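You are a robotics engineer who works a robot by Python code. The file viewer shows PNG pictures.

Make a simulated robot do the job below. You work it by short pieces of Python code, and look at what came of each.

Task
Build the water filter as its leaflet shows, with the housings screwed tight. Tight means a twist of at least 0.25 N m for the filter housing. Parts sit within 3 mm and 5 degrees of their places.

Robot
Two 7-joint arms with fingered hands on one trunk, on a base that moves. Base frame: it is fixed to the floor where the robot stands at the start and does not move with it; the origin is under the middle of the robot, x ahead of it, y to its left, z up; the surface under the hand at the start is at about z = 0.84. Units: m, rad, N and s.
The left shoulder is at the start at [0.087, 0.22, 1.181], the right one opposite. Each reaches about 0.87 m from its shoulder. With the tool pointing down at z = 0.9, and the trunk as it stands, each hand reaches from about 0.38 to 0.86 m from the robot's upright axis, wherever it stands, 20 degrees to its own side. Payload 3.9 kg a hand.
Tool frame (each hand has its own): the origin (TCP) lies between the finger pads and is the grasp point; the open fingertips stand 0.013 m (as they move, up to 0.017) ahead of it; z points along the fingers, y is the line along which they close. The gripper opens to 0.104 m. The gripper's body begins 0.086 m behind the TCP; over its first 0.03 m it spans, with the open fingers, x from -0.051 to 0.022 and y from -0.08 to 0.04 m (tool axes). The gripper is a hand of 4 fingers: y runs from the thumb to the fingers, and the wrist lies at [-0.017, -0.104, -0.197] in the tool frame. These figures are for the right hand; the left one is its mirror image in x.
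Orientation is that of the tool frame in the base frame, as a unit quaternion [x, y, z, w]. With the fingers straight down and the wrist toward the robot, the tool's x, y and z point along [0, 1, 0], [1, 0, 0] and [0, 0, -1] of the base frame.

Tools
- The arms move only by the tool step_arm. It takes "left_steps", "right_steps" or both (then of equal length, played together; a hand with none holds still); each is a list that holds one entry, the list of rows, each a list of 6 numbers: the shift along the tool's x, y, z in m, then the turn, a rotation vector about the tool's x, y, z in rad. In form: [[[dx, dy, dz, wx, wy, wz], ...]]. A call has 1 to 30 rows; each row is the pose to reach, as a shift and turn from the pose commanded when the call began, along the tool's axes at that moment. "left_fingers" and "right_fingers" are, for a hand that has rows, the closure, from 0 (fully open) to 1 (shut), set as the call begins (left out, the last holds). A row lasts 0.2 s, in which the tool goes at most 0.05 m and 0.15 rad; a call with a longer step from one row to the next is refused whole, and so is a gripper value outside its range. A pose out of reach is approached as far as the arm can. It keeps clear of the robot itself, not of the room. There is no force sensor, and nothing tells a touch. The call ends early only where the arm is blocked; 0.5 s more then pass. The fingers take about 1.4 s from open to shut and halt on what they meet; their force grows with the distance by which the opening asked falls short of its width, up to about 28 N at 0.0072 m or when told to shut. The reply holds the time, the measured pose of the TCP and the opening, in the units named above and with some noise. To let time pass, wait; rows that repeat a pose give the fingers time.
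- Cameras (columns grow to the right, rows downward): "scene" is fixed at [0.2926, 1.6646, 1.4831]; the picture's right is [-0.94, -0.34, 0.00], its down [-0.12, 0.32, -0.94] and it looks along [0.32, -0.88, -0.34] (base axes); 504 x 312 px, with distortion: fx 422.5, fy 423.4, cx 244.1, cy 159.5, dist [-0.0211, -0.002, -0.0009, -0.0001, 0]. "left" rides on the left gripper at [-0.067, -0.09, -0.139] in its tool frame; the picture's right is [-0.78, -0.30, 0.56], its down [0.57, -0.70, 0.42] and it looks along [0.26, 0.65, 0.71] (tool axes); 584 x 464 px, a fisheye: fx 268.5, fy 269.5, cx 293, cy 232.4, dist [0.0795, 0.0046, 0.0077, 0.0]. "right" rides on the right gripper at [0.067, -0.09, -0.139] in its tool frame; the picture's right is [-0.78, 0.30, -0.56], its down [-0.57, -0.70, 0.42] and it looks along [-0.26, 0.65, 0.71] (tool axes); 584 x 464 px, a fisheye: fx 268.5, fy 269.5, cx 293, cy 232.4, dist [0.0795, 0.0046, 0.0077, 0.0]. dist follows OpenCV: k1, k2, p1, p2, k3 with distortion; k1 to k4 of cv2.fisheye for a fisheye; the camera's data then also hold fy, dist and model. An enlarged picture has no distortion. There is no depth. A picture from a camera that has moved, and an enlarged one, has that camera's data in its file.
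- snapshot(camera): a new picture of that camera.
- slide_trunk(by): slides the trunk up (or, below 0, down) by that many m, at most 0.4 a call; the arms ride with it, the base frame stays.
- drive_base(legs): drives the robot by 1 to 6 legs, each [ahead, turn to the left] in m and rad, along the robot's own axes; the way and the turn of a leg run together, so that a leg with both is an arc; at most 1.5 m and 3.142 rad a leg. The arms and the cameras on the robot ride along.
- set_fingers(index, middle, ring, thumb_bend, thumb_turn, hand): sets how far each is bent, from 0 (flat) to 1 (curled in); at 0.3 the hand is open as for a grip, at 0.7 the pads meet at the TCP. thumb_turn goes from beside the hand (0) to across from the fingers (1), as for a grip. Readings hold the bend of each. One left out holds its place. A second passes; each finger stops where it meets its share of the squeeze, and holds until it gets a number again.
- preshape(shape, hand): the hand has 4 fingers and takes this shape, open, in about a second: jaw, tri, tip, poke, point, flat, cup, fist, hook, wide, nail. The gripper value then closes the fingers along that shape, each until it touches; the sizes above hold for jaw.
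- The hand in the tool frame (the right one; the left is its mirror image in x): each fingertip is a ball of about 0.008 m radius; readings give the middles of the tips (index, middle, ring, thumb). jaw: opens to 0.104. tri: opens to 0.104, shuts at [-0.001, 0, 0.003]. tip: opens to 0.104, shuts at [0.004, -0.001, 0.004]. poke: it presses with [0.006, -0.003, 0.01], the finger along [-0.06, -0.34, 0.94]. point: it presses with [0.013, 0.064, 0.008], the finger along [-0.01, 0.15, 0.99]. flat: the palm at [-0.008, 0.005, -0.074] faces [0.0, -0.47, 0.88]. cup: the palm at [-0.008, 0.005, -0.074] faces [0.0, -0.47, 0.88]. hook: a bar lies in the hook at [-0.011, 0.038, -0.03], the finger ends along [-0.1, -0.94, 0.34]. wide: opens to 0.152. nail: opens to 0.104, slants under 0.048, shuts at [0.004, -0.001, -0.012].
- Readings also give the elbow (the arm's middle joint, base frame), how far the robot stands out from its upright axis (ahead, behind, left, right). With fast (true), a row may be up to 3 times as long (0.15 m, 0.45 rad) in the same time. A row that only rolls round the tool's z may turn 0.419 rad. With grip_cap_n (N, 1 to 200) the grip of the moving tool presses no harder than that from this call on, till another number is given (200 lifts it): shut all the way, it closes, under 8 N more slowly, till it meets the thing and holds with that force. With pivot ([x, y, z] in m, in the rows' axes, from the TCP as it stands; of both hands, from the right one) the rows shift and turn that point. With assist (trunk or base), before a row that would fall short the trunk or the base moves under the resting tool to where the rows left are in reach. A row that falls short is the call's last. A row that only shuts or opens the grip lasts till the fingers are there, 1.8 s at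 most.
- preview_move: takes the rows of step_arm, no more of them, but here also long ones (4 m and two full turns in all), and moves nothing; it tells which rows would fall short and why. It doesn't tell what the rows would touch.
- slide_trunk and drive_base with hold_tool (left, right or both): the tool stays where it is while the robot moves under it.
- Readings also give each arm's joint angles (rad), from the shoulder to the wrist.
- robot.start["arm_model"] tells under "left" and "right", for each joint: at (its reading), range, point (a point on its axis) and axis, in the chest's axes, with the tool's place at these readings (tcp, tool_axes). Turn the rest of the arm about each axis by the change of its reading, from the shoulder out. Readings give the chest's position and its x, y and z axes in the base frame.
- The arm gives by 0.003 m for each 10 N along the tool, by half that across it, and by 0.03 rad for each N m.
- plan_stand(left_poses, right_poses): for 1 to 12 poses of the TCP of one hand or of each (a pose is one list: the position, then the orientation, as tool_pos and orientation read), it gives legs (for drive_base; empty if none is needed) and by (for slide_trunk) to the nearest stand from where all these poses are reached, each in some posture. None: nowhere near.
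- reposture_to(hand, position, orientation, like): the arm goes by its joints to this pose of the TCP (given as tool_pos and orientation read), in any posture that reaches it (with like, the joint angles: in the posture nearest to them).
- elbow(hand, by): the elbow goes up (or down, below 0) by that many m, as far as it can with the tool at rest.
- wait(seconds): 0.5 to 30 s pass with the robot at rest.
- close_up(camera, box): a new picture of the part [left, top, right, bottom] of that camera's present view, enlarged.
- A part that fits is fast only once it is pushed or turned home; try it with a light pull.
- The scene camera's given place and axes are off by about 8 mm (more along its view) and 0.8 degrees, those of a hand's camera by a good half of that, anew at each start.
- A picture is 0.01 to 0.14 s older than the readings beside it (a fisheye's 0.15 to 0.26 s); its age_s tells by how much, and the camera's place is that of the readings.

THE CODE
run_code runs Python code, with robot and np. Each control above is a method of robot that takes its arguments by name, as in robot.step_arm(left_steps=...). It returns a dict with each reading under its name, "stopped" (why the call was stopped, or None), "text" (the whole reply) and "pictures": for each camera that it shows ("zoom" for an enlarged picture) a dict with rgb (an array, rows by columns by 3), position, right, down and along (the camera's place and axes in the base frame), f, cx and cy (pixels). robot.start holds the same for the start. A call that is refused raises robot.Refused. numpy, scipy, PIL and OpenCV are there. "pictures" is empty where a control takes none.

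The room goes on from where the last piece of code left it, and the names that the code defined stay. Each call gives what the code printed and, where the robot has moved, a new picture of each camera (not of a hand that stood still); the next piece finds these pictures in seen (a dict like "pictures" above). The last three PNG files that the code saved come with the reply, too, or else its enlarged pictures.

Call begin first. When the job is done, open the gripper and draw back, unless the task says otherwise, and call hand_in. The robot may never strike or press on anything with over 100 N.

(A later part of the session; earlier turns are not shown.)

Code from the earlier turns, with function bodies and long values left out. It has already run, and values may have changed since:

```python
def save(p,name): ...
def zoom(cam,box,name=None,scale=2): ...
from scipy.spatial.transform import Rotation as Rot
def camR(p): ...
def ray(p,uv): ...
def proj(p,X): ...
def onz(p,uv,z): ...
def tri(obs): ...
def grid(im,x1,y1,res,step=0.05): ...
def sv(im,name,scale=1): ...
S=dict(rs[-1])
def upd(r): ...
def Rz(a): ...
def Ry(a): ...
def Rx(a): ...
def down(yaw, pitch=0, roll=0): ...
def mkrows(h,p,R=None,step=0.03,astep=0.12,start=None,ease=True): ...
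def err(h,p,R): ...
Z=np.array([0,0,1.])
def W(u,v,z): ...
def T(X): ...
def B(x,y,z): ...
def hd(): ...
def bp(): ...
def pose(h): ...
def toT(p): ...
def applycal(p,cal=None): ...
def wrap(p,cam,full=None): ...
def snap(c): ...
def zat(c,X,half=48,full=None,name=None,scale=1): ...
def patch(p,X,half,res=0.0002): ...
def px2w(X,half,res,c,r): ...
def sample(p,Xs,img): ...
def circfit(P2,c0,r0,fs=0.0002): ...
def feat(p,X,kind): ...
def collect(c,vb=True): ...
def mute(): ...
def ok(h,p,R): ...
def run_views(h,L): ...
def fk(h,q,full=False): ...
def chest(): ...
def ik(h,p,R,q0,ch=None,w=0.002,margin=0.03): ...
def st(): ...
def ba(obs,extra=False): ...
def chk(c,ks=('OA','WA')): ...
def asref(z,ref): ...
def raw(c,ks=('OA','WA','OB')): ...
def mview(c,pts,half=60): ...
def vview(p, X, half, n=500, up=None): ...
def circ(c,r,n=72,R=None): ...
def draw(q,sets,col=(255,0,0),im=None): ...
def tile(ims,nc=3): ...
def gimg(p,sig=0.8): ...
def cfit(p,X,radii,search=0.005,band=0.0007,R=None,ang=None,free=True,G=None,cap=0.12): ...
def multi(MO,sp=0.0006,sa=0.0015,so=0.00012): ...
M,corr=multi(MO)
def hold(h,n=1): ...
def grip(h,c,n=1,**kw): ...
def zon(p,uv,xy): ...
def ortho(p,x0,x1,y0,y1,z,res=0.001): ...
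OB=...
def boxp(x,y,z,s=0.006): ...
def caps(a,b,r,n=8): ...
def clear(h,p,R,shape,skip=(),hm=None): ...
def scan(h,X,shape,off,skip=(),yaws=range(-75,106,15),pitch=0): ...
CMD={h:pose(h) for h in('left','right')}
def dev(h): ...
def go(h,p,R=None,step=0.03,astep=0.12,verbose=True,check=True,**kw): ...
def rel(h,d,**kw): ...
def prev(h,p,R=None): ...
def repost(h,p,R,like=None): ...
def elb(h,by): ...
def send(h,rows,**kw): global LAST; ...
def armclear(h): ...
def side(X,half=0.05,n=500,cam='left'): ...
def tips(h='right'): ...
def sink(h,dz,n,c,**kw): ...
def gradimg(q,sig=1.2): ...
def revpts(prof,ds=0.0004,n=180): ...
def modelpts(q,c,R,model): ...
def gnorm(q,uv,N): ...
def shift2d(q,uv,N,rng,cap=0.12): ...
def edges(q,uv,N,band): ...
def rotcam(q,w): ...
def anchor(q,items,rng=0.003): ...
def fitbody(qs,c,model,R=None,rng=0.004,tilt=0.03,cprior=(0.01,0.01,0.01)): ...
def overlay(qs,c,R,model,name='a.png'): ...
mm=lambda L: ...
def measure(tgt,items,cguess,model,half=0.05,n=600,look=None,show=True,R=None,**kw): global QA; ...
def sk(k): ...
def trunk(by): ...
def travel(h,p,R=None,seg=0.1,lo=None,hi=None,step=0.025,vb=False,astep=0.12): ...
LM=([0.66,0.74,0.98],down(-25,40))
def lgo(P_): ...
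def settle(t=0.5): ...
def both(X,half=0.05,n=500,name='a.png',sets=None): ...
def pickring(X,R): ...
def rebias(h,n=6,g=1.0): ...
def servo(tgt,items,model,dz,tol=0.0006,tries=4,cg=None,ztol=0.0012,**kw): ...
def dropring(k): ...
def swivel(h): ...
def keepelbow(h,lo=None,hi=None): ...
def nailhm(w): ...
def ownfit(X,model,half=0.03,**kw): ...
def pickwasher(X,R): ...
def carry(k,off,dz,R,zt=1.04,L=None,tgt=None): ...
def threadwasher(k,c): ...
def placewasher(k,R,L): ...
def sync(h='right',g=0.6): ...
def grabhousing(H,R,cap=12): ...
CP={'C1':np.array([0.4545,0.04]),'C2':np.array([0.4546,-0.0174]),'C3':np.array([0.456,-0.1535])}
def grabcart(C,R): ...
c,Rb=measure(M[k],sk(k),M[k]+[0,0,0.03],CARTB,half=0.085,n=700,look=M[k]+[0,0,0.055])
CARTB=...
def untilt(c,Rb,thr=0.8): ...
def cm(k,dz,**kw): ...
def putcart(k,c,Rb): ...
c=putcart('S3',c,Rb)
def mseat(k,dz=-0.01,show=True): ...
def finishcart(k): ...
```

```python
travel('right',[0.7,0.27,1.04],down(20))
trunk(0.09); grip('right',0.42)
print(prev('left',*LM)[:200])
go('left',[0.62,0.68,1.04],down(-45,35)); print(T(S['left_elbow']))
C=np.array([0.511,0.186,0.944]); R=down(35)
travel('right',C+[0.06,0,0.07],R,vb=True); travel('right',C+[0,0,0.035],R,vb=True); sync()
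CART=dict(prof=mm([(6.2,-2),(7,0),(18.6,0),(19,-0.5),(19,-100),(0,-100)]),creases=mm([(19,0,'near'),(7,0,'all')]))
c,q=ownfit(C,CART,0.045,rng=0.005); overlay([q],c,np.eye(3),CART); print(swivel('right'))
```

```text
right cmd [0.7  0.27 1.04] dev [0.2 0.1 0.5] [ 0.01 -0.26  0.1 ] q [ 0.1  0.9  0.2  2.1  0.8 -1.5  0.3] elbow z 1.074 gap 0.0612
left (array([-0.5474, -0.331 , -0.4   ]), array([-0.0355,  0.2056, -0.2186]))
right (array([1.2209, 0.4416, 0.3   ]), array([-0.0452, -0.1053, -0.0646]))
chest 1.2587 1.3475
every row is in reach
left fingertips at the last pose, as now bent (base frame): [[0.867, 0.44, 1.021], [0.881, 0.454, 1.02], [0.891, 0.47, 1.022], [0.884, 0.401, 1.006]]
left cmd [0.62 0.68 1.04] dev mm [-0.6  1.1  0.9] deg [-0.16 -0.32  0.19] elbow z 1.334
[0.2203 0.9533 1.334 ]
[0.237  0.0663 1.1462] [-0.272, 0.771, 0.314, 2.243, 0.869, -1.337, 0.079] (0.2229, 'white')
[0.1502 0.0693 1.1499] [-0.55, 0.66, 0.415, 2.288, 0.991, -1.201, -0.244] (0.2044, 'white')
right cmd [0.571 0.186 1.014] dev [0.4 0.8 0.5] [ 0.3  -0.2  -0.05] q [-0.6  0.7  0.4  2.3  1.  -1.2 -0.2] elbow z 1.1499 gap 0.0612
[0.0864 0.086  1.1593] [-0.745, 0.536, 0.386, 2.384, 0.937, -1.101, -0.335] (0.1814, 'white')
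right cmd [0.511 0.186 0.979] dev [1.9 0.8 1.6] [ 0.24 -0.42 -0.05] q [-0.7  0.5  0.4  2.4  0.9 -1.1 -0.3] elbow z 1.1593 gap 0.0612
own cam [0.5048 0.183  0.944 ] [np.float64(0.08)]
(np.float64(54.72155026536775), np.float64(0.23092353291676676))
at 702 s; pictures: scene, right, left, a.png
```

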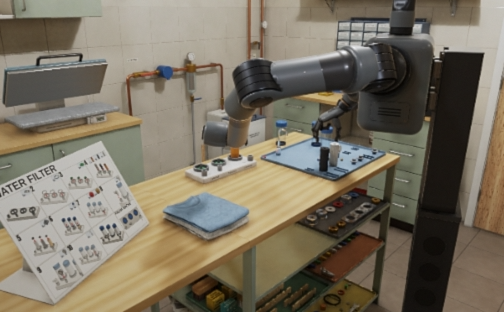

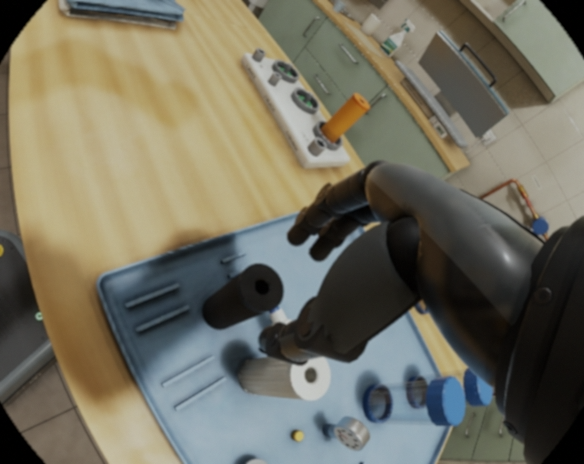

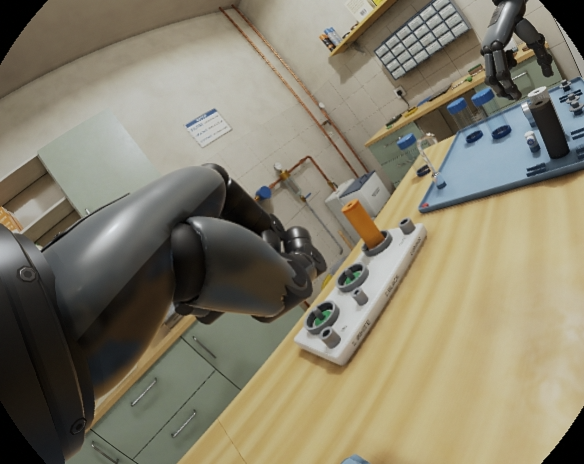

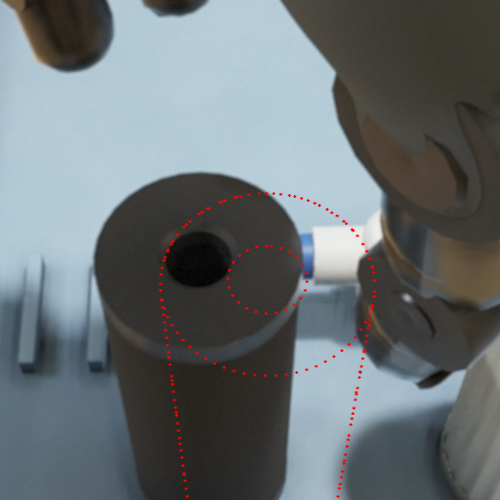

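```python
C=onz(q,[198,258],0.944)[0]; print(C)
c,q=ownfit(C,CART,0.045,rng=0.004); overlay([q],c,np.eye(3),CART,'b.png')
assert np.linalg.norm(c-C)<0.003
grabcart(c,R); print(armclear('right'))
rel('right',[0,0,0.05],step=0.012); settle()
sv(side(CMD['right'][0]-[0,0,0.04],0.08,500)['rgb'],'a.png')
```

```text
[0.5094 0.1953 0.944 ]
own cam [0.5102 0.1958 0.944 ] [np.float64(0.35)]
right cmd [0.51   0.1961 0.931 ] dev mm [-0.4 -0.7 -0.2] deg [ 0.16 -0.28 -0.05] elbow z 1.1482
0.0292 [[0.0086, 0.021, 0.0041], [-0.0104, 0.0228, 0.0036], [-0.0299, -0.0071, -0.0573], [-0.0001, -0.025, 0.0027]] (array([-0.5335, -0.7643, -0.2   ]), array([ 0.2998, -0.2036, -0.0546]))
(0.1489, 'white')
right cmd [0.51   0.1961 0.996 ] dev mm [-0.1 -0.3  1.7] deg [ 0.16 -0.28 -0.05] elbow z 1.1618
at 711 s; pictures: scene, right, b.png, a.png
```

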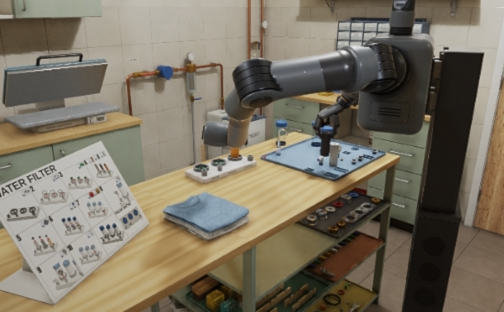

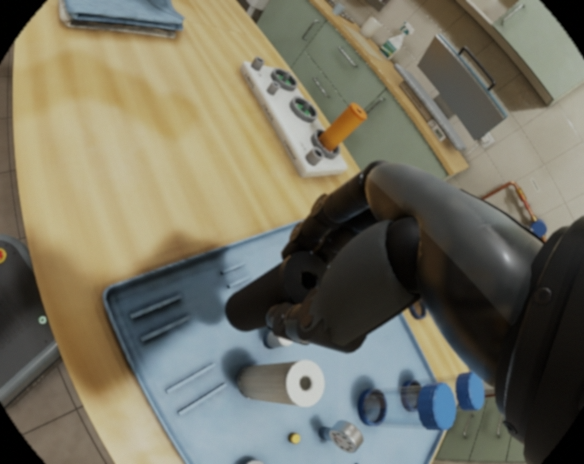

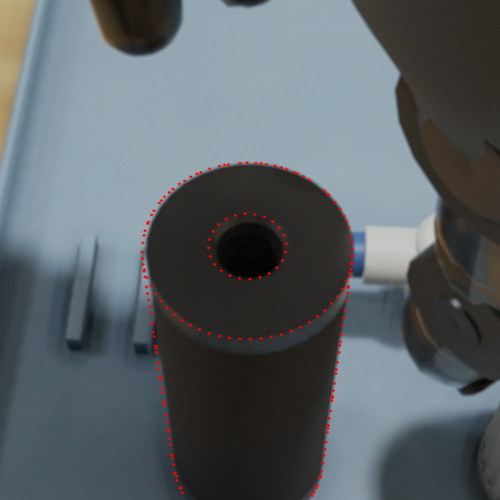

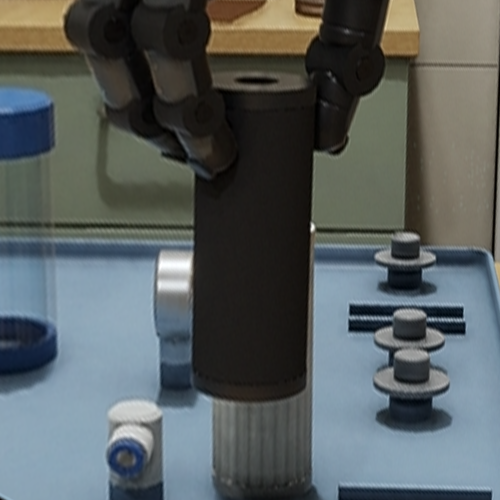

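```python
OB.pop('black')
def carry2(tgt,off,dz,R,via,zt):
    for v in via: travel('right',v,R)
    travel('right',np.r_[(tgt-R@off)[:2],zt],R)
    go('right',tgt-R@off+[0,0,dz],R,step=0.02); sync(); print(armclear('right'),swivel('right'))
lgo(LM); print(S['left_joint angles'],T(S['left_elbow']))
k='S2'; R=down(20)
carry2(M[k],np.array([0,-0.0015,0.087]),0.03,R,[[0.62,0.28,1.03],[0.72,0.42,1.09]],1.09)
c,Rb=measure(M[k],sk(k),M[k]+[0,0,0.03],CARTB,half=0.085,n=700,look=M[k]+[0,0,0.055])
if np.linalg.norm(c-M[k]-[0,0,0.03])<0.006: c=putcart(k,c,Rb)
```

```text
[0.923, 0.92, -1.424, 1.62, 1.871, 0.284, -0.607] [0.2043 0.9413 1.2593]
right cmd [0.62 0.28 1.03] dev [-0.8 -1.   0.6] [0.15 0.06 0.1 ] q [-0.3  0.6  0.1  2.3  0.5 -1.3  0.2] elbow z 1.1137 gap 0.0277
right cmd [0.72 0.42 1.09] dev [ 0.2 -2.2 -1.2] [ 0.11 -0.05  0.18] q [ 0.3  0.6 -0.2  2.   0.4 -1.5  0.4] elbow z 1.1233 gap 0.0278
right cmd [0.8429 0.4948 1.09  ] dev [-0.9  0.1 -1.6] [0.26 0.01 0.1 ] q [ 0.8  0.5 -0.3  1.3  0.4 -1.3  0.4] elbow z 1.1847 gap 0.0278
right cmd [0.8429 0.4948 0.9983] dev mm [ 0.2 -0.1 -0.7] deg [ 0.06 -0.15  0.18] elbow z 1.1633
(0.1756, 'S3') (np.float64(27.89332358291195), np.float64(0.1345859479883025))
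offset mm [ 2.63 -2.26 29.22] tilt deg [-1.3  0.1] inl [0.52 0.24] [(array([ 1.3, -0.5]), np.float64(0.55)), (array([0.9, 0.6]), np.float64(0.34))]
right cmd [0.8424 0.4968 0.9867] dev mm [-1.  -1.6 -0.6] deg [-0.04 -0.2   0.1 ] elbow z 1.1646
offset mm [-0.37 -2.06 17.16] tilt deg [0.5 0.2] inl [0.5  0.32] [(array([ 1.3, -0.7]), np.float64(0.5)), (array([0. , 0.3]), np.float64(0.32))]
offset mm [ 0.03  0.54 17.34] tilt deg [ 0.5 -0.1] inl [0.48 0.32] [(array([ 1.3, -0.4]), np.float64(0.49)), (array([-0.5,  1.3]), np.float64(0.33))]
True
right cmd [0.8427 0.4986 0.9767] dev mm [-1.  -0.8 -1. ] deg [-0.04 -0.2   0.1 ] elbow z 1.1621
offset mm [-0.23 -0.35  7.09] tilt deg [0.6 0.8] inl [0.45 0.28] [(array([ 1.1, -0.2]), np.float64(0.39)), (array([0.7, 1. ]), np.float64(0.34))]
right cmd [0.8429 0.4988 0.9646] dev mm [-0.4  0.   1.1] deg [-0.04 -0.2   0.1 ] elbow z 1.162
right cmd [0.8429 0.4988 0.9586] dev mm [ 0.9 -1.   0.7] deg [ 0.  -0.1  0.1] elbow z 1.1633
offset mm [-0.5  -0.55 -9.85] tilt deg [1.1 0.8] inl [0.5  0.27] [(array([ 1.3, -0.4]), np.float64(0.4)), (array([0.5, 2. ]), np.float64(0.31))]
at 730 s; pictures: scene, right, left, a.png
```

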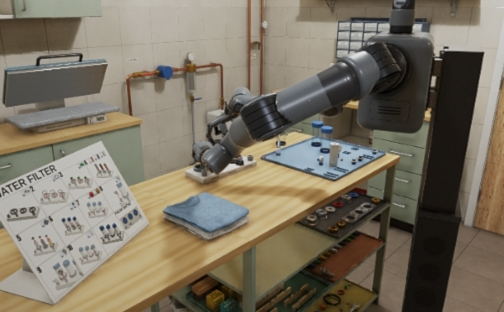

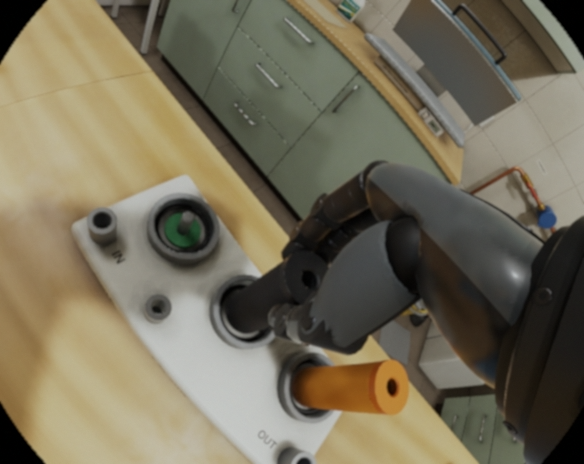

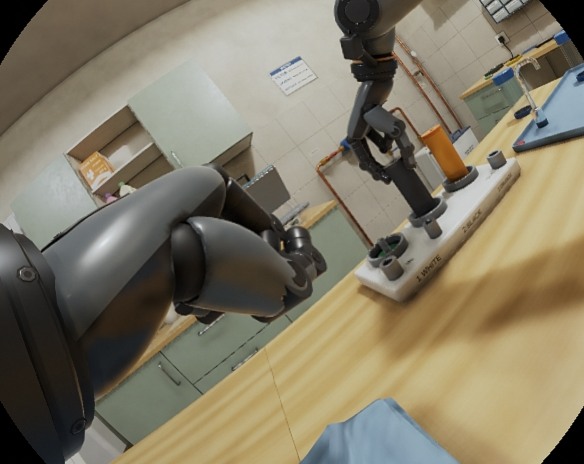

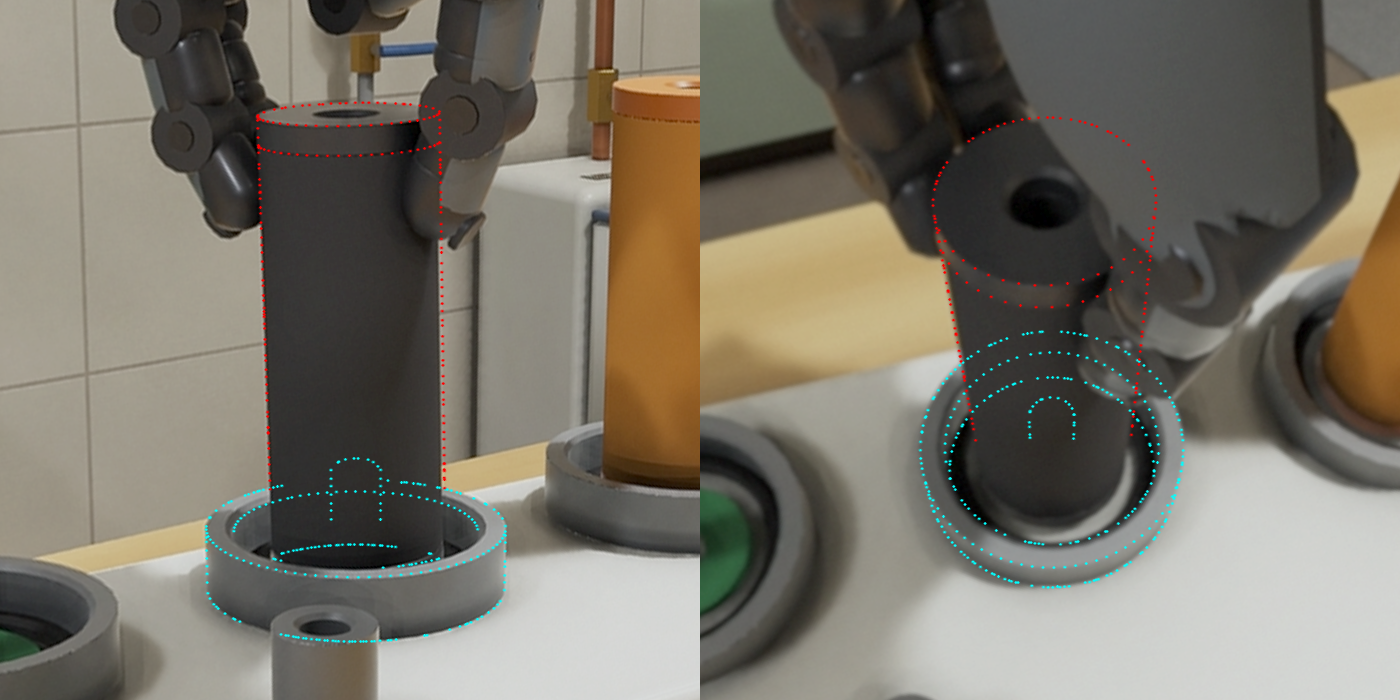

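```python
def finishcart(k):
    rel('right',[0,0,-0.003],step=0.002); mseat(k,show=False); print(dev('right'))
    rel('right',[0,0,0.003],verbose=False)
    grip('right',0.42,2); rel('right',[0,0,0.045],step=0.01,verbose=False); c,Rb=mseat(k,show=False); overlay(QA,c,Rb,CARTB,'b.png')
    OB[k]=[(M[k][0],M[k][1],0.033,0.8813),(M[k][0],M[k][1],0.019,0.972)]
finishcart('S2')
rel('right',[0,0,0.04],step=0.02)
C=np.array([0.511,0.118,0.944]); R=down(15)
travel('right',[0.66,0.3,1.04],R); travel('right',C+[0.04,0.02,0.07],R); travel('right',C+[0,0,0.035],R); sync()
c,q=ownfit(C,CART,0.045,rng=0.005); overlay([q],c,np.eye(3),CART); print(swivel('right'))
```

```text
right cmd [0.8429 0.4988 0.9556] dev mm [ 0.9 -1.   3.3] deg [-0.09 -0.31  0.1 ] elbow z 1.1622
offset mm [  0.53  -0.6  -10.02] tilt deg [0.5 0.8] inl [0.52 0.39] [(array([-0.5,  0.5]), np.float64(0.41)), (array([0.9, 0. ]), np.float64(0.36))]
(array([ 0.9444, -1.0334,  3.3225]), array([-0.0886, -0.3095,  0.0979]))
offset mm [ -1.27   0.47 -10.41] tilt deg [ 0.3 -0.2] inl [0.56 0.33] [(array([-0.8, -0.5]), np.float64(0.43)), (array([2. , 0.6]), np.float64(0.34))]
right cmd [0.8429 0.4988 1.0436] dev mm [-0.9 -1.4 -0.7] deg [-0.15 -0.16  0.02] elbow z 1.1762
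right cmd [0.66 0.3  1.04] dev [-1.6 -1.6  0.7] [-0.15 -0.31  0.06] q [-0.2  1.  -0.1  2.2  0.6 -1.2  0.7] elbow z 1.1845 gap 0.0603
right cmd [0.551 0.138 1.014] dev [ 0.4 -1.1  1.8] [-0.2  -0.16  0.15] q [-0.7  0.6  0.4  2.3  0.8 -1.1  0.1] elbow z 1.1681 gap 0.0603
right cmd [0.511 0.118 0.979] dev [ 0.4 -0.9  1.2] [-0.2  -0.16  0.15] q [-0.8  0.5  0.4  2.3  0.8 -1.  -0.1] elbow z 1.1787 gap 0.0603
own cam [0.511  0.1181 0.944 ] [np.float64(0.38)]
(np.float64(58.96226311521673), np.float64(0.22818429995488898))
at 746 s; pictures: scene, right, b.png, a.png
```

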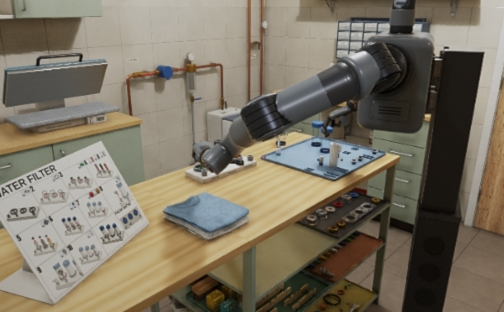

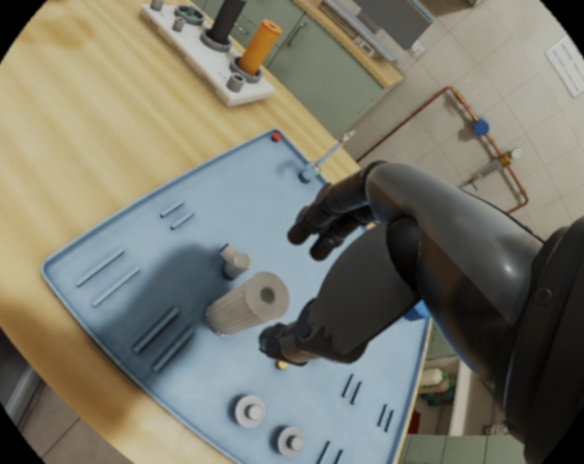

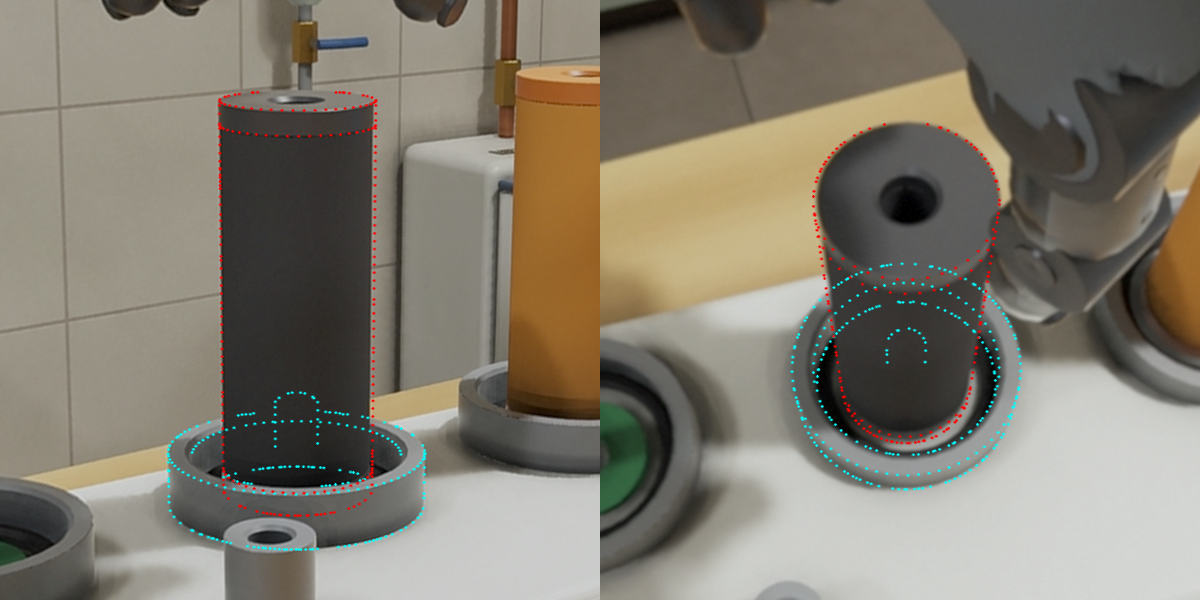

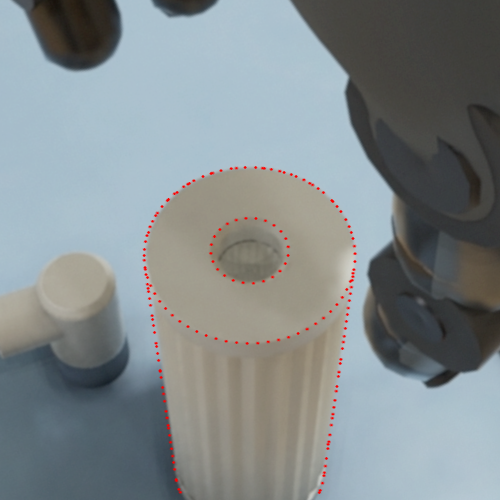

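```python
grabcart(c,R); rel('right',[0,0,0.06],step=0.012); OB.pop('white')
k='S1'; R=down(25)
carry2(M[k],np.array([0,-0.0015,0.087]),0.03,R,[[0.62,0.26,1.03],[0.72,0.46,1.09]],1.09)
c,Rb=measure(M[k],sk(k),M[k]+[0,0,0.03],CARTB,half=0.085,n=700,look=M[k]+[0,0,0.055])
overlay(QA,c,Rb,CARTB,'b.png')
if np.linalg.norm(c-M[k]-[0,0,0.03])<0.006: c=putcart(k,c,Rb)
```

```text
right cmd [0.5109 0.1185 0.931 ] dev mm [-0.4  0.2 -0.6] deg [-0.2  -0.16  0.15] elbow z 1.1668
0.0313 [[0.0084, 0.0211, 0.004], [-0.0108, 0.0218, 0.0028], [-0.0301, -0.0072, -0.0576], [-0.0009, -0.0254, 0.0024]] (array([-0.3657,  0.1675, -0.7   ]), array([-0.2027, -0.1566,  0.1499]))
right cmd [0.5109 0.1185 1.006 ] dev mm [0.1 1.  0.6] deg [ 0.05 -0.15  0.06] elbow z 1.1854
right cmd [0.62 0.26 1.03] dev [-1.1  0.3 -0.5] [ 0.21 -0.08  0.12] q [-0.3  0.7  0.1  2.3  0.7 -1.2  0.2] elbow z 1.1407 gap 0.0302
right cmd [0.72 0.46 1.09] dev [-0.3  0.5 -1.5] [ 0.21 -0.08  0.12] q [ 0.4  0.6 -0.3  1.9  0.5 -1.4  0.5] elbow z 1.1426 gap 0.0288
right cmd [0.8465 0.5897 1.09  ] dev [ 1.9  0.2 -0.5] [ 0.21 -0.08  0.12] q [ 1.   0.4 -0.5  1.   0.5 -1.2  0.4] elbow z 1.2204 gap 0.0288
right cmd [0.8465 0.5897 0.9983] dev mm [ 0.5  2.3 -1.7] deg [ 0.28 -0.23  0.12] elbow z 1.2008
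(0.1722, 'S2') (np.float64(29.866247247527774), np.float64(0.09219464135060827))
offset mm [ 2.13 -2.63 28.73] tilt deg [-0.6  0.7] inl [0.53 0.38] [(array([-0.8, -0.3]), np.float64(0.52)), (array([1.5, 0. ]), np.float64(0.4))]
right cmd [0.8456 0.5928 0.9866] dev mm [ 0.2 -1.6  0.9] deg [-0.2  -0.08 -0.04] elbow z 1.2018
offset mm [-0.53 -0.6  17.96] tilt deg [0.2 0.5] inl [0.49 0.32] [(array([-0.7, -0.4]), np.float64(0.45)), (array([-0.5,  0.8]), np.float64(0.38))]
offset mm [-0.27 -0.61 17.72] tilt deg [0.2 0.5] inl [0.51 0.34] [(array([-0.7, -0.4]), np.float64(0.44)), (array([-0.5,  1. ]), np.float64(0.34))]
True
right cmd [0.8461 0.5935 0.9756] dev mm [-0.5 -2.2 -0.9] deg [-0.2  -0.08 -0.04] elbow z 1.2011
offset mm [-0.48 -0.41  7.6 ] tilt deg [0.3 0.7] inl [0.4  0.32] [(array([-0.7, -0.2]), np.float64(0.42)), (array([0.2, 0.2]), np.float64(0.32))]
right cmd [0.8464 0.5937 0.963 ] dev mm [-0.4 -0.2 -0.2] deg [-0.2  -0.08 -0.04] elbow z 1.199
right cmd [0.8464 0.5937 0.957 ] dev mm [-0.4 -0.9  0.7] deg [-0.2  -0.08 -0.04] elbow z 1.2014
offset mm [  0.65   0.38 -10.21] tilt deg [-0.4  0.4] inl [0.43 0.21] [(array([-0.9, -0.2]), np.float64(0.31)), (array([1.3, 0. ]), np.float64(0.34))]
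at 772 s; pictures: scene, right, b.png, a.png
```

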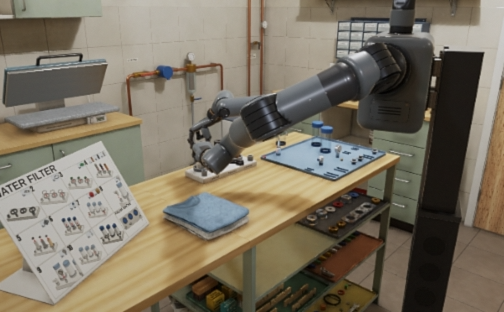

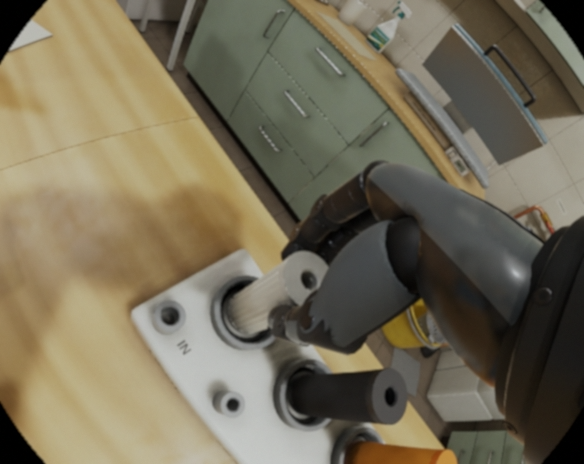

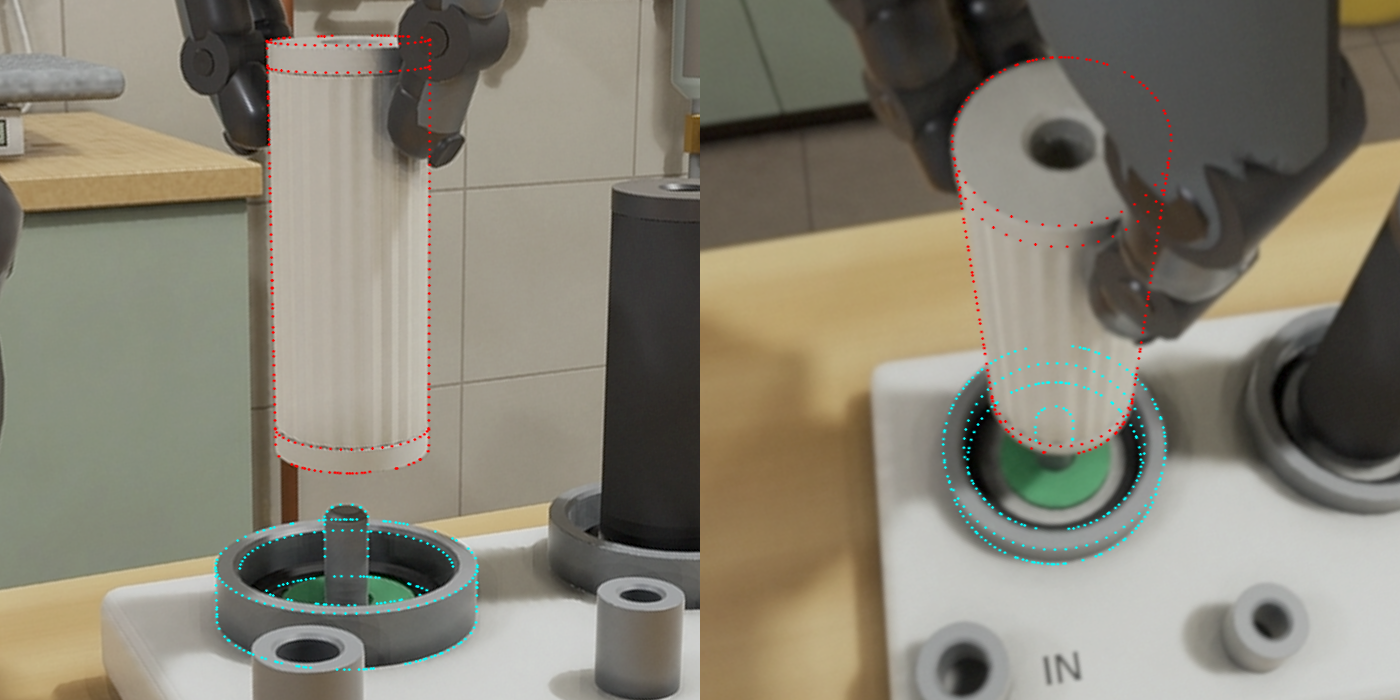

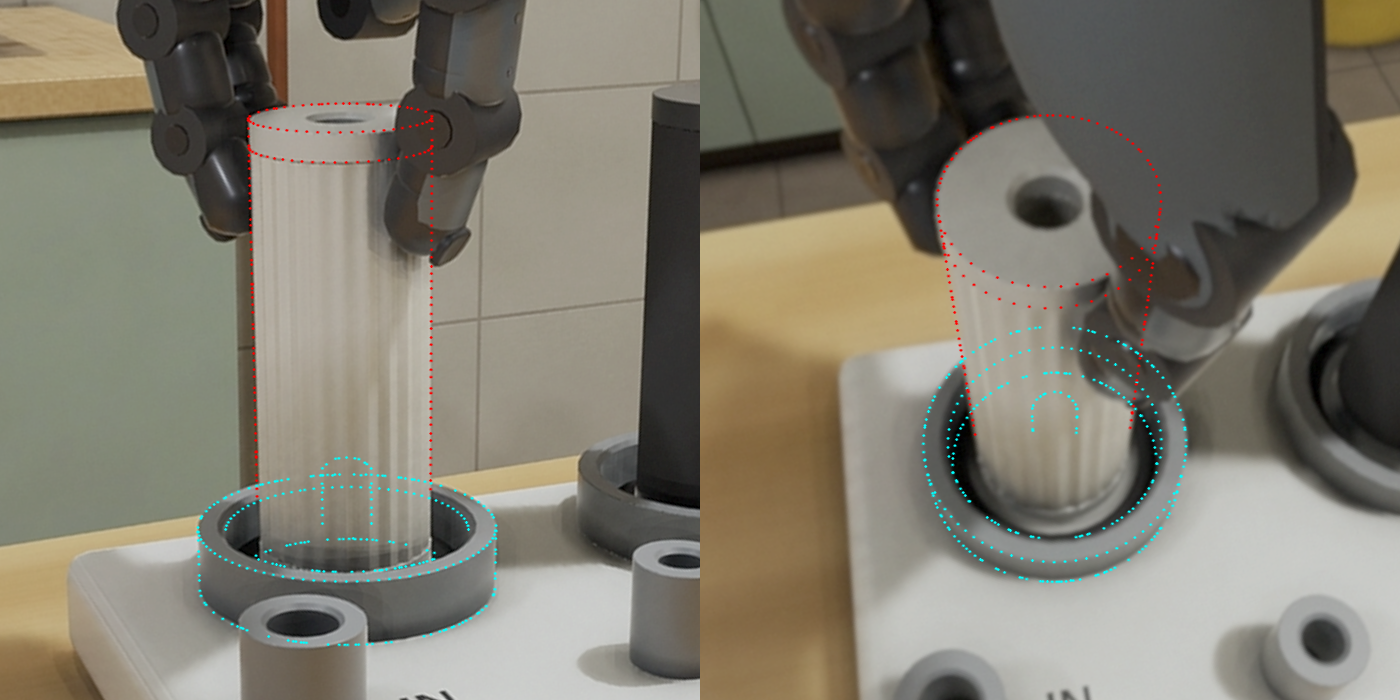

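```python
finishcart('S1')
rel('right',[0,0,0.04],step=0.02)
travel('right',[0.66,0.3,1.04],down(10))
upd(robot.preshape(shape='tip',hand='right'))
for c_ in [0.5,0.6,0.7,0.8,0.9,1.0]:
    grip('right',c_,grip_cap_n=8); print(c_,S['right_finger_gap'],np.array(S['right_fingertips'])[[0,3]].round(4).tolist())
grip('right',0.7)
travel('right',[0.52,0.08,0.98],down(5))
go('left',[0.58,0.66,1.02],down(-50,35)); LC=([0.52,0.42,0.94],down(-75,45)); go('left',*LC); settle()
X=np.r_[CP['C1'],0.857]
q1=side(X,0.025,600); q2=side(X,0.025,600,'right'); sv(np.hstack([q1['rgb'],q2['rgb']]),'a.png'); print(q1['position'],q2['position'])
```

```text
right cmd [0.8464 0.5937 0.954 ] dev mm [-0.3 -0.8  3.2] deg [ 0.01 -0.16 -0.2 ] elbow z 1.2066
offset mm [  0.98  -0.08 -10.14] tilt deg [-0.1  0.7] inl [0.65 0.3 ] [(array([-0.5, -0.3]), np.float64(0.37)), (array([0.6, 0.9]), np.float64(0.32))]
(array([-0.2958, -0.8337,  3.2384]), array([ 0.0142, -0.1566, -0.2044]))
offset mm [-0.4   0.43 -9.73] tilt deg [-0.3 -0.1] inl [0.56 0.5 ] [(array([-0.5,  0.3]), np.float64(0.42)), (array([0. , 1.7]), np.float64(0.36))]
right cmd [0.8464 0.5937 1.042 ] dev mm [-2.  -0.5 -0.3] deg [-0.01  0.1  -0.04] elbow z 1.2108
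right cmd [0.66 0.3  1.04] dev [-1.5 -1.5 -0.5] [-0.15  0.21 -0.06] q [-0.1  0.7 -0.   2.2  0.4 -1.3  0.6] elbow z 1.132 gap 0.0606
0.5 0.0519 [[0.0104, 0.0315, 0.0053], [0.0003, -0.0353, 0.0029]]
0.6 0.0399 [[0.0088, 0.0266, 0.0047], [0.0001, -0.0297, 0.0028]]
0.7 0.0293 [[0.0096, 0.0199, 0.0042], [0.0004, -0.0245, 0.0023]]
0.8 0.0202 [[0.0078, 0.0141, 0.0026], [0.0, -0.0158, 0.0023]]
0.9 0.0086 [[0.0088, 0.0121, 0.0034], [0.0003, -0.0142, 0.0035]]
1.0 0.0 [[0.0064, 0.0043, 0.004], [0.0003, -0.0068, 0.0035]]
right cmd [0.52 0.08 0.98] dev [-1.8 -1.8 -0.1] [-0.    0.   -0.21] q [-0.9  0.6  0.5  2.3  0.7 -0.9  0.2] elbow z 1.1957 gap 0.0298
left cmd [0.58 0.66 1.02] dev mm [ 0.  -1.2 -0.8] deg [ 0.25  0.01 -0.07] elbow z 1.3264
left cmd [0.52 0.42 0.94] dev mm [ 0.5 -1.2  2.1] deg [ 0.02 -0.23  0.15] elbow z 1.2327
[0.4193 0.5523 0.9732] [0.4227 0.1363 1.1159]
at 800 s; pictures: scene, right, left, b.png, a.png
```

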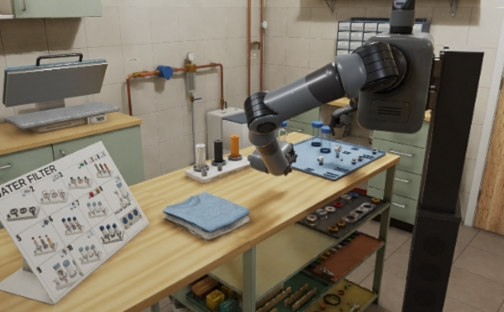

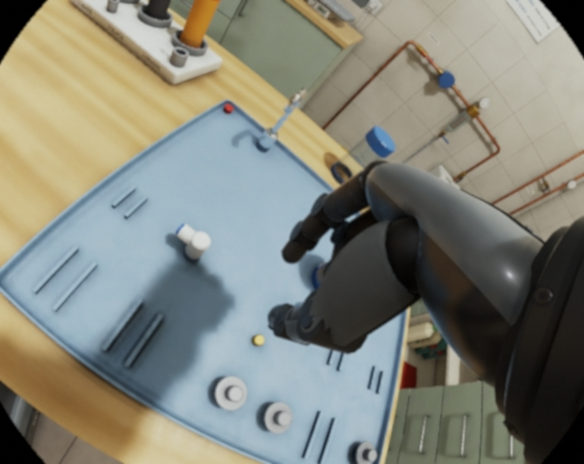

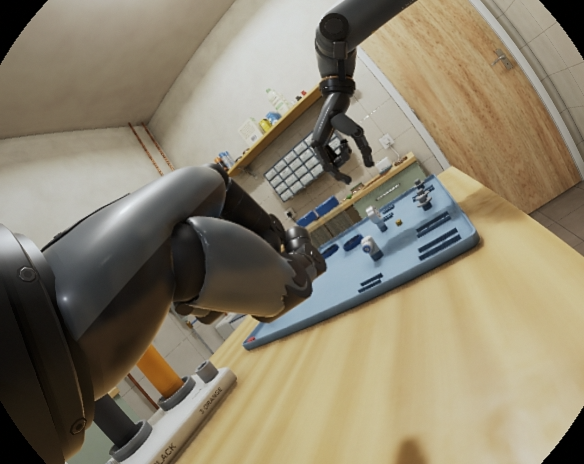

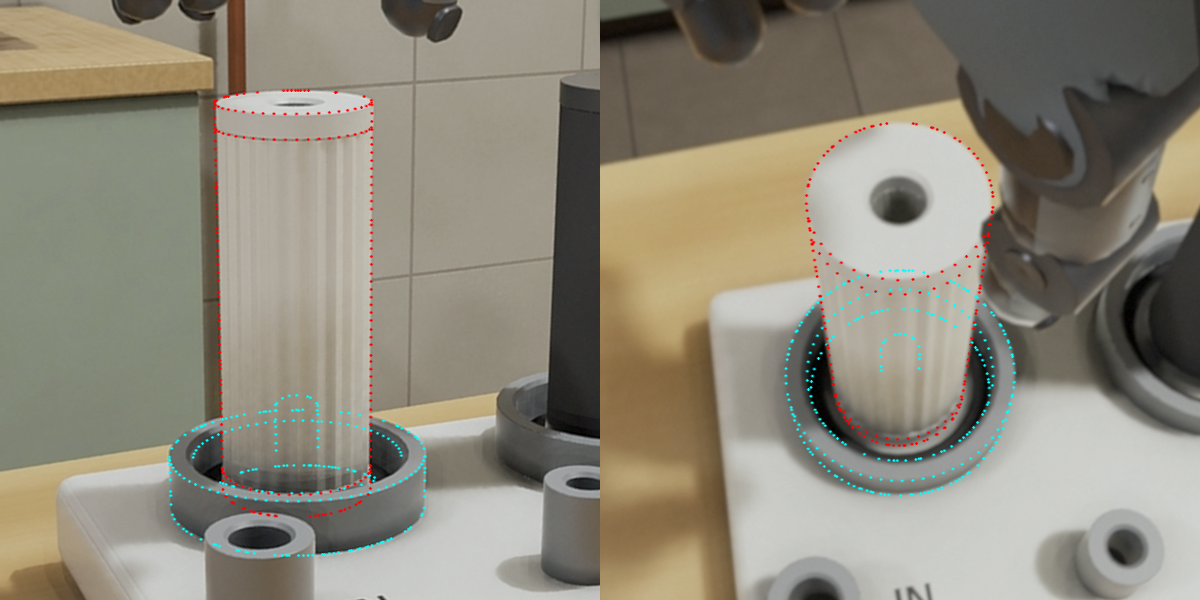

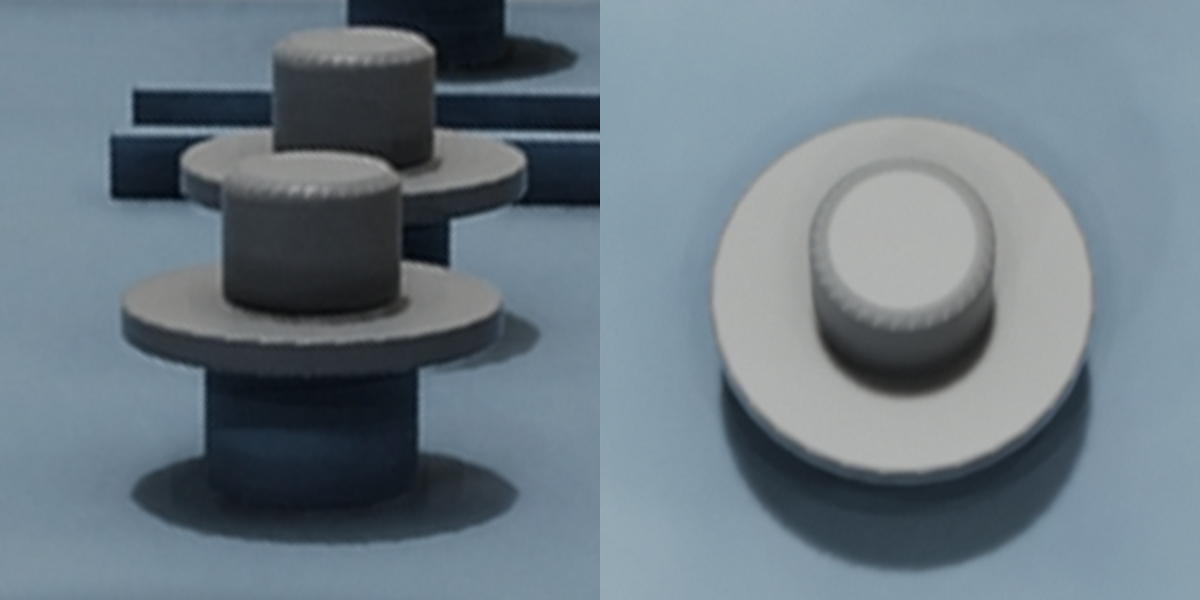

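```python
CAP=dict(prof=mm([(0,12),(6.2,12),(7.5,10.7),(7.5,0),(15.9,0),(15.9,-2.5),(5.4,-2.5),(5.4,-13),(4.4,-14.5),(0,-14.5)]),creases=mm([(15.9,0,'near'),(7.5,0,'near')]))
CAPT=dict(CAP,zlo=-0.0026)
upd(robot.preshape(shape='tri',hand='right')); grip('right',0.68,grip_cap_n=8)
R=down(0); X=np.r_[CP['C1'],0.859]
travel('right',X+[0,0,0.1],R); go('right',X+[0,0,0.04],R,step=0.02); sync(); settle()
qs=[side(X+[0,0,0.01],0.035,500),side(X,0.03,500,'right')]
c,Rb,inl=fitbody(qs,X,CAPT,tilt=0.0001); print(c,inl,tips()); overlay(qs,c,Rb,CAPT)
```

```text
right cmd [0.4545 0.04   0.959 ] dev [ 0.6 -1.8  1.3] [ 0.1  -0.06 -0.01] q [-0.9  0.2  0.6  2.3  0.8 -1.  -0.2] elbow z 1.1546 gap 0.0328
right cmd [0.4545 0.04   0.899 ] dev mm [-1.  -1.7  0.3] deg [ 0.06  0.1  -0.01] elbow z 1.1453
[0.4536 0.0395 0.8571] [np.float64(0.38), np.float64(0.49)] [[0.4786 0.047  0.8958]
 [0.4772 0.0283 0.8956]
 [0.4466 0.0087 0.9531]
 [0.4272 0.0382 0.8969]]
at 807 s; pictures: scene, right, a.png
```

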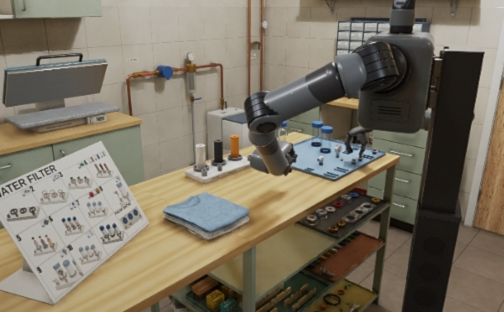

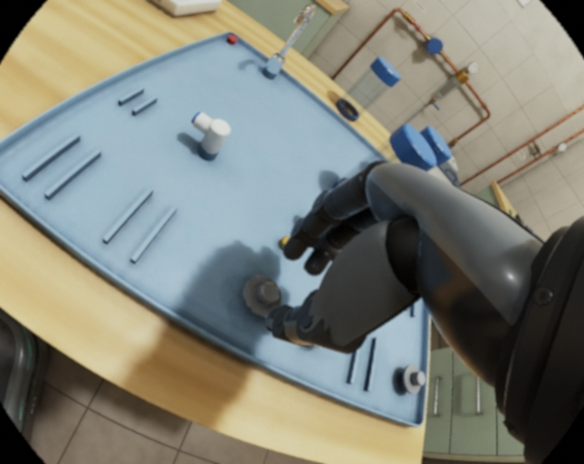

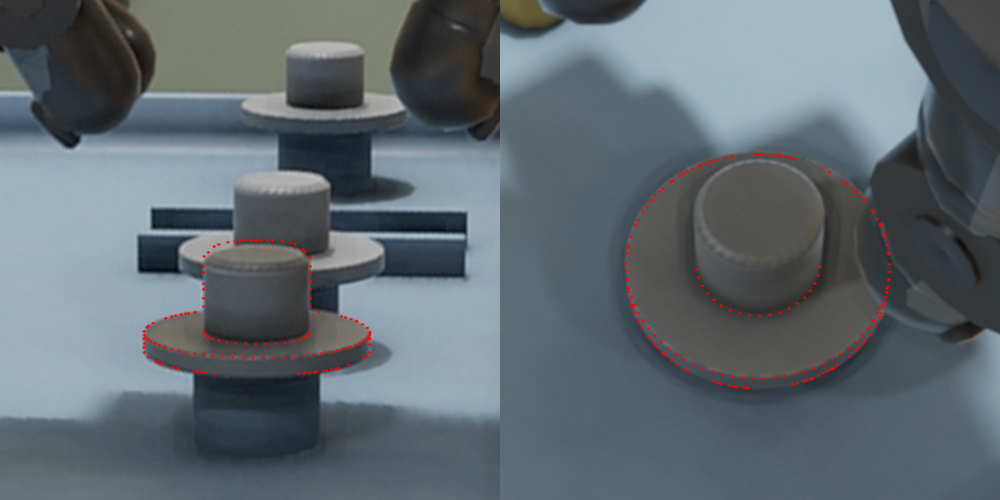

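```python
CAP=dict(prof=mm([(0,11.5),(6.2,11.5),(7.5,10.2),(7.5,0),(15.9,0),(15.9,-2.5),(5.4,-2.5),(5.4,-13),(4.4,-14.5),(0,-14.5)]),creases=mm([(15.9,0,'near'),(7.5,0,'near')]))
CAPT=dict(CAP,zlo=-0.0026)
print(CMD['right'][0])
def grabcap(X,R,ztcp):
    go('right',np.r_[X[:2],ztcp]-R@np.array([-0.0007,0.0003,0]),R,step=0.007); settle()
    q0=side(X+[0,0,0.008],0.035,400)
    grip('right',1.0,2,grip_cap_n=7); settle(); print(S['right_finger_gap'],S['right_fingertips'],dev('right')[0])
    q1=side(X+[0,0,0.008],0.035,400)
    rel('right',[0,0,0.024],step=0.003); settle(); print(S['right_finger_gap'])
    q2=side(X+[0,0,0.02],0.035,400)
    sv(np.hstack([q0['rgb'],q1['rgb'],q2['rgb']]),'a.png')
grabcap(np.array([0.4540,0.0397,0.859]),R,CMD['right'][0][2]-0.0283)
```

```text
[0.4539 0.039  0.8992]
right cmd [0.4537 0.0404 0.8709] dev mm [ 2.2 -1.7 -1.2] deg [ 0.1  -0.06 -0.01] elbow z 1.1443
0.013 [[0.0083, 0.013, 0.0047], [-0.012, 0.0153, 0.0042], [-0.0306, -0.0072, -0.061], [0.0003, -0.0151, 0.0024]] [ 1.8476 -0.4362  1.52  ]
right cmd [0.4537 0.0404 0.8949] dev mm [-0.2 -1.5  0. ] deg [ 0.19 -0.13  0.09] elbow z 1.15
0.0116
at 813 s; pictures: scene, right, a.png
```

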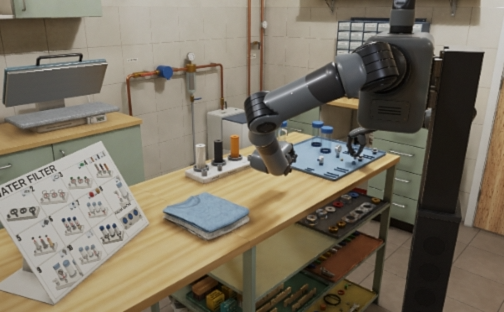

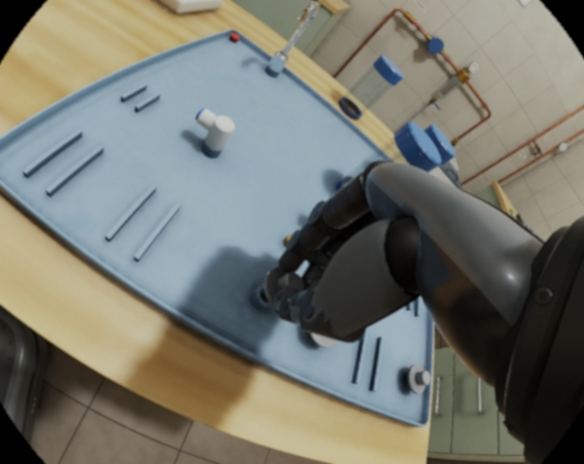

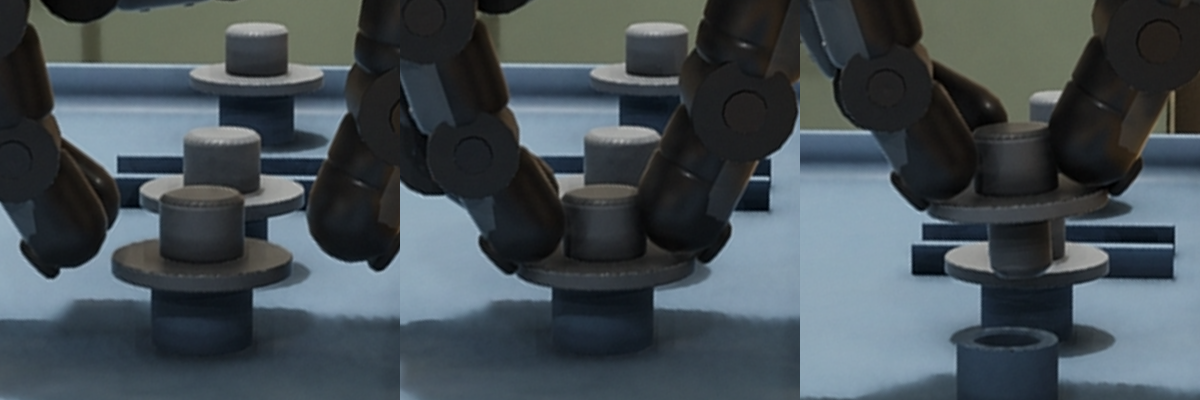

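```python
OB.pop('C1')
CT={k:M[k]+[0,0,0.0897] for k in('S1','S2','S3')}
CARTT=dict(prof=mm([(6.2,-1),(7.2,0),(19,0),(19,-100),(0,-100)]),creases=mm([(19,0,'near'),(19,-6,'near'),(6.2,-1,'far'),(7.2,0,'near')]),zlo=-0.04)
CAP=dict(prof=mm([(0,11.5),(6.2,11.5),(7.5,10.2),(7.5,0),(15.9,0),(15.9,-2.5),(5.4,-2.5),(5.4,-12.5),(4.4,-13.5),(0,-13.5)]),creases=mm([(15.9,0,'near'),(15.9,-2.5,'near')]),zhi=0.0002)
def ck(k): return [(CT[k],CARTT)]
rel('right',[0,0,0.08],step=0.015)
go('left',[0.58,0.64,1.04],down(-50,35),verbose=False); LK3=([0.68,0.69,1.03],down(-30,40)); lgo(LK3)
k='S3'; R=down(12)
carry2(CT[k],np.array([0,0.001,0.012]),0.03,R,[[0.6,0.2,1.03],[0.72,0.34,1.05]],1.05)
c,Rb=measure(CT[k],ck(k),CT[k]+[0,0,0.03],CAP,half=0.04,tilt=0.15)
```

```text
right cmd [0.4537 0.0404 0.9749] dev mm [-0.9  1.  -0.4] deg [ 0.1  -0.06  0.09] elbow z 1.1726
right cmd [0.6  0.2  1.03] dev [-0.2  0.5  1.2] [ 0.1  -0.05 -0.2 ] q [-0.4  0.6  0.3  2.3  0.6 -1.3  0.2] elbow z 1.1214 gap 0.0115
right cmd [0.72 0.34 1.05] dev [-1.9  0.6 -0.1] [ 0.15  0.05 -0.11] q [ 0.1  0.6 -0.1  2.   0.4 -1.4  0.5] elbow z 1.1098 gap 0.01
right cmd [0.8368 0.3991 1.05  ] dev [ 0.5  2.2 -0.8] [ 0.   -0.   -0.11] q [ 0.6  0.5 -0.2  1.4  0.4 -1.3  0.4] elbow z 1.1551 gap 0.0097
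right cmd [0.8368 0.3991 1.013 ] dev mm [1.6 1.5 0. ] deg [-0.21 -0.15 -0.27] elbow z 1.1435
(0.1928, 'S3') (np.float64(29.271592356682284), np.float64(0.16207073707570968))
offset mm [-2.66  1.02 28.45] tilt deg [4.3 2.1] inl [0.42 0.31] [(array([-0.5,  0.1]), np.float64(0.56)), (array([-1.1,  0.7]), np.float64(0.38))]
at 828 s; pictures: scene, right, left, a.png
```

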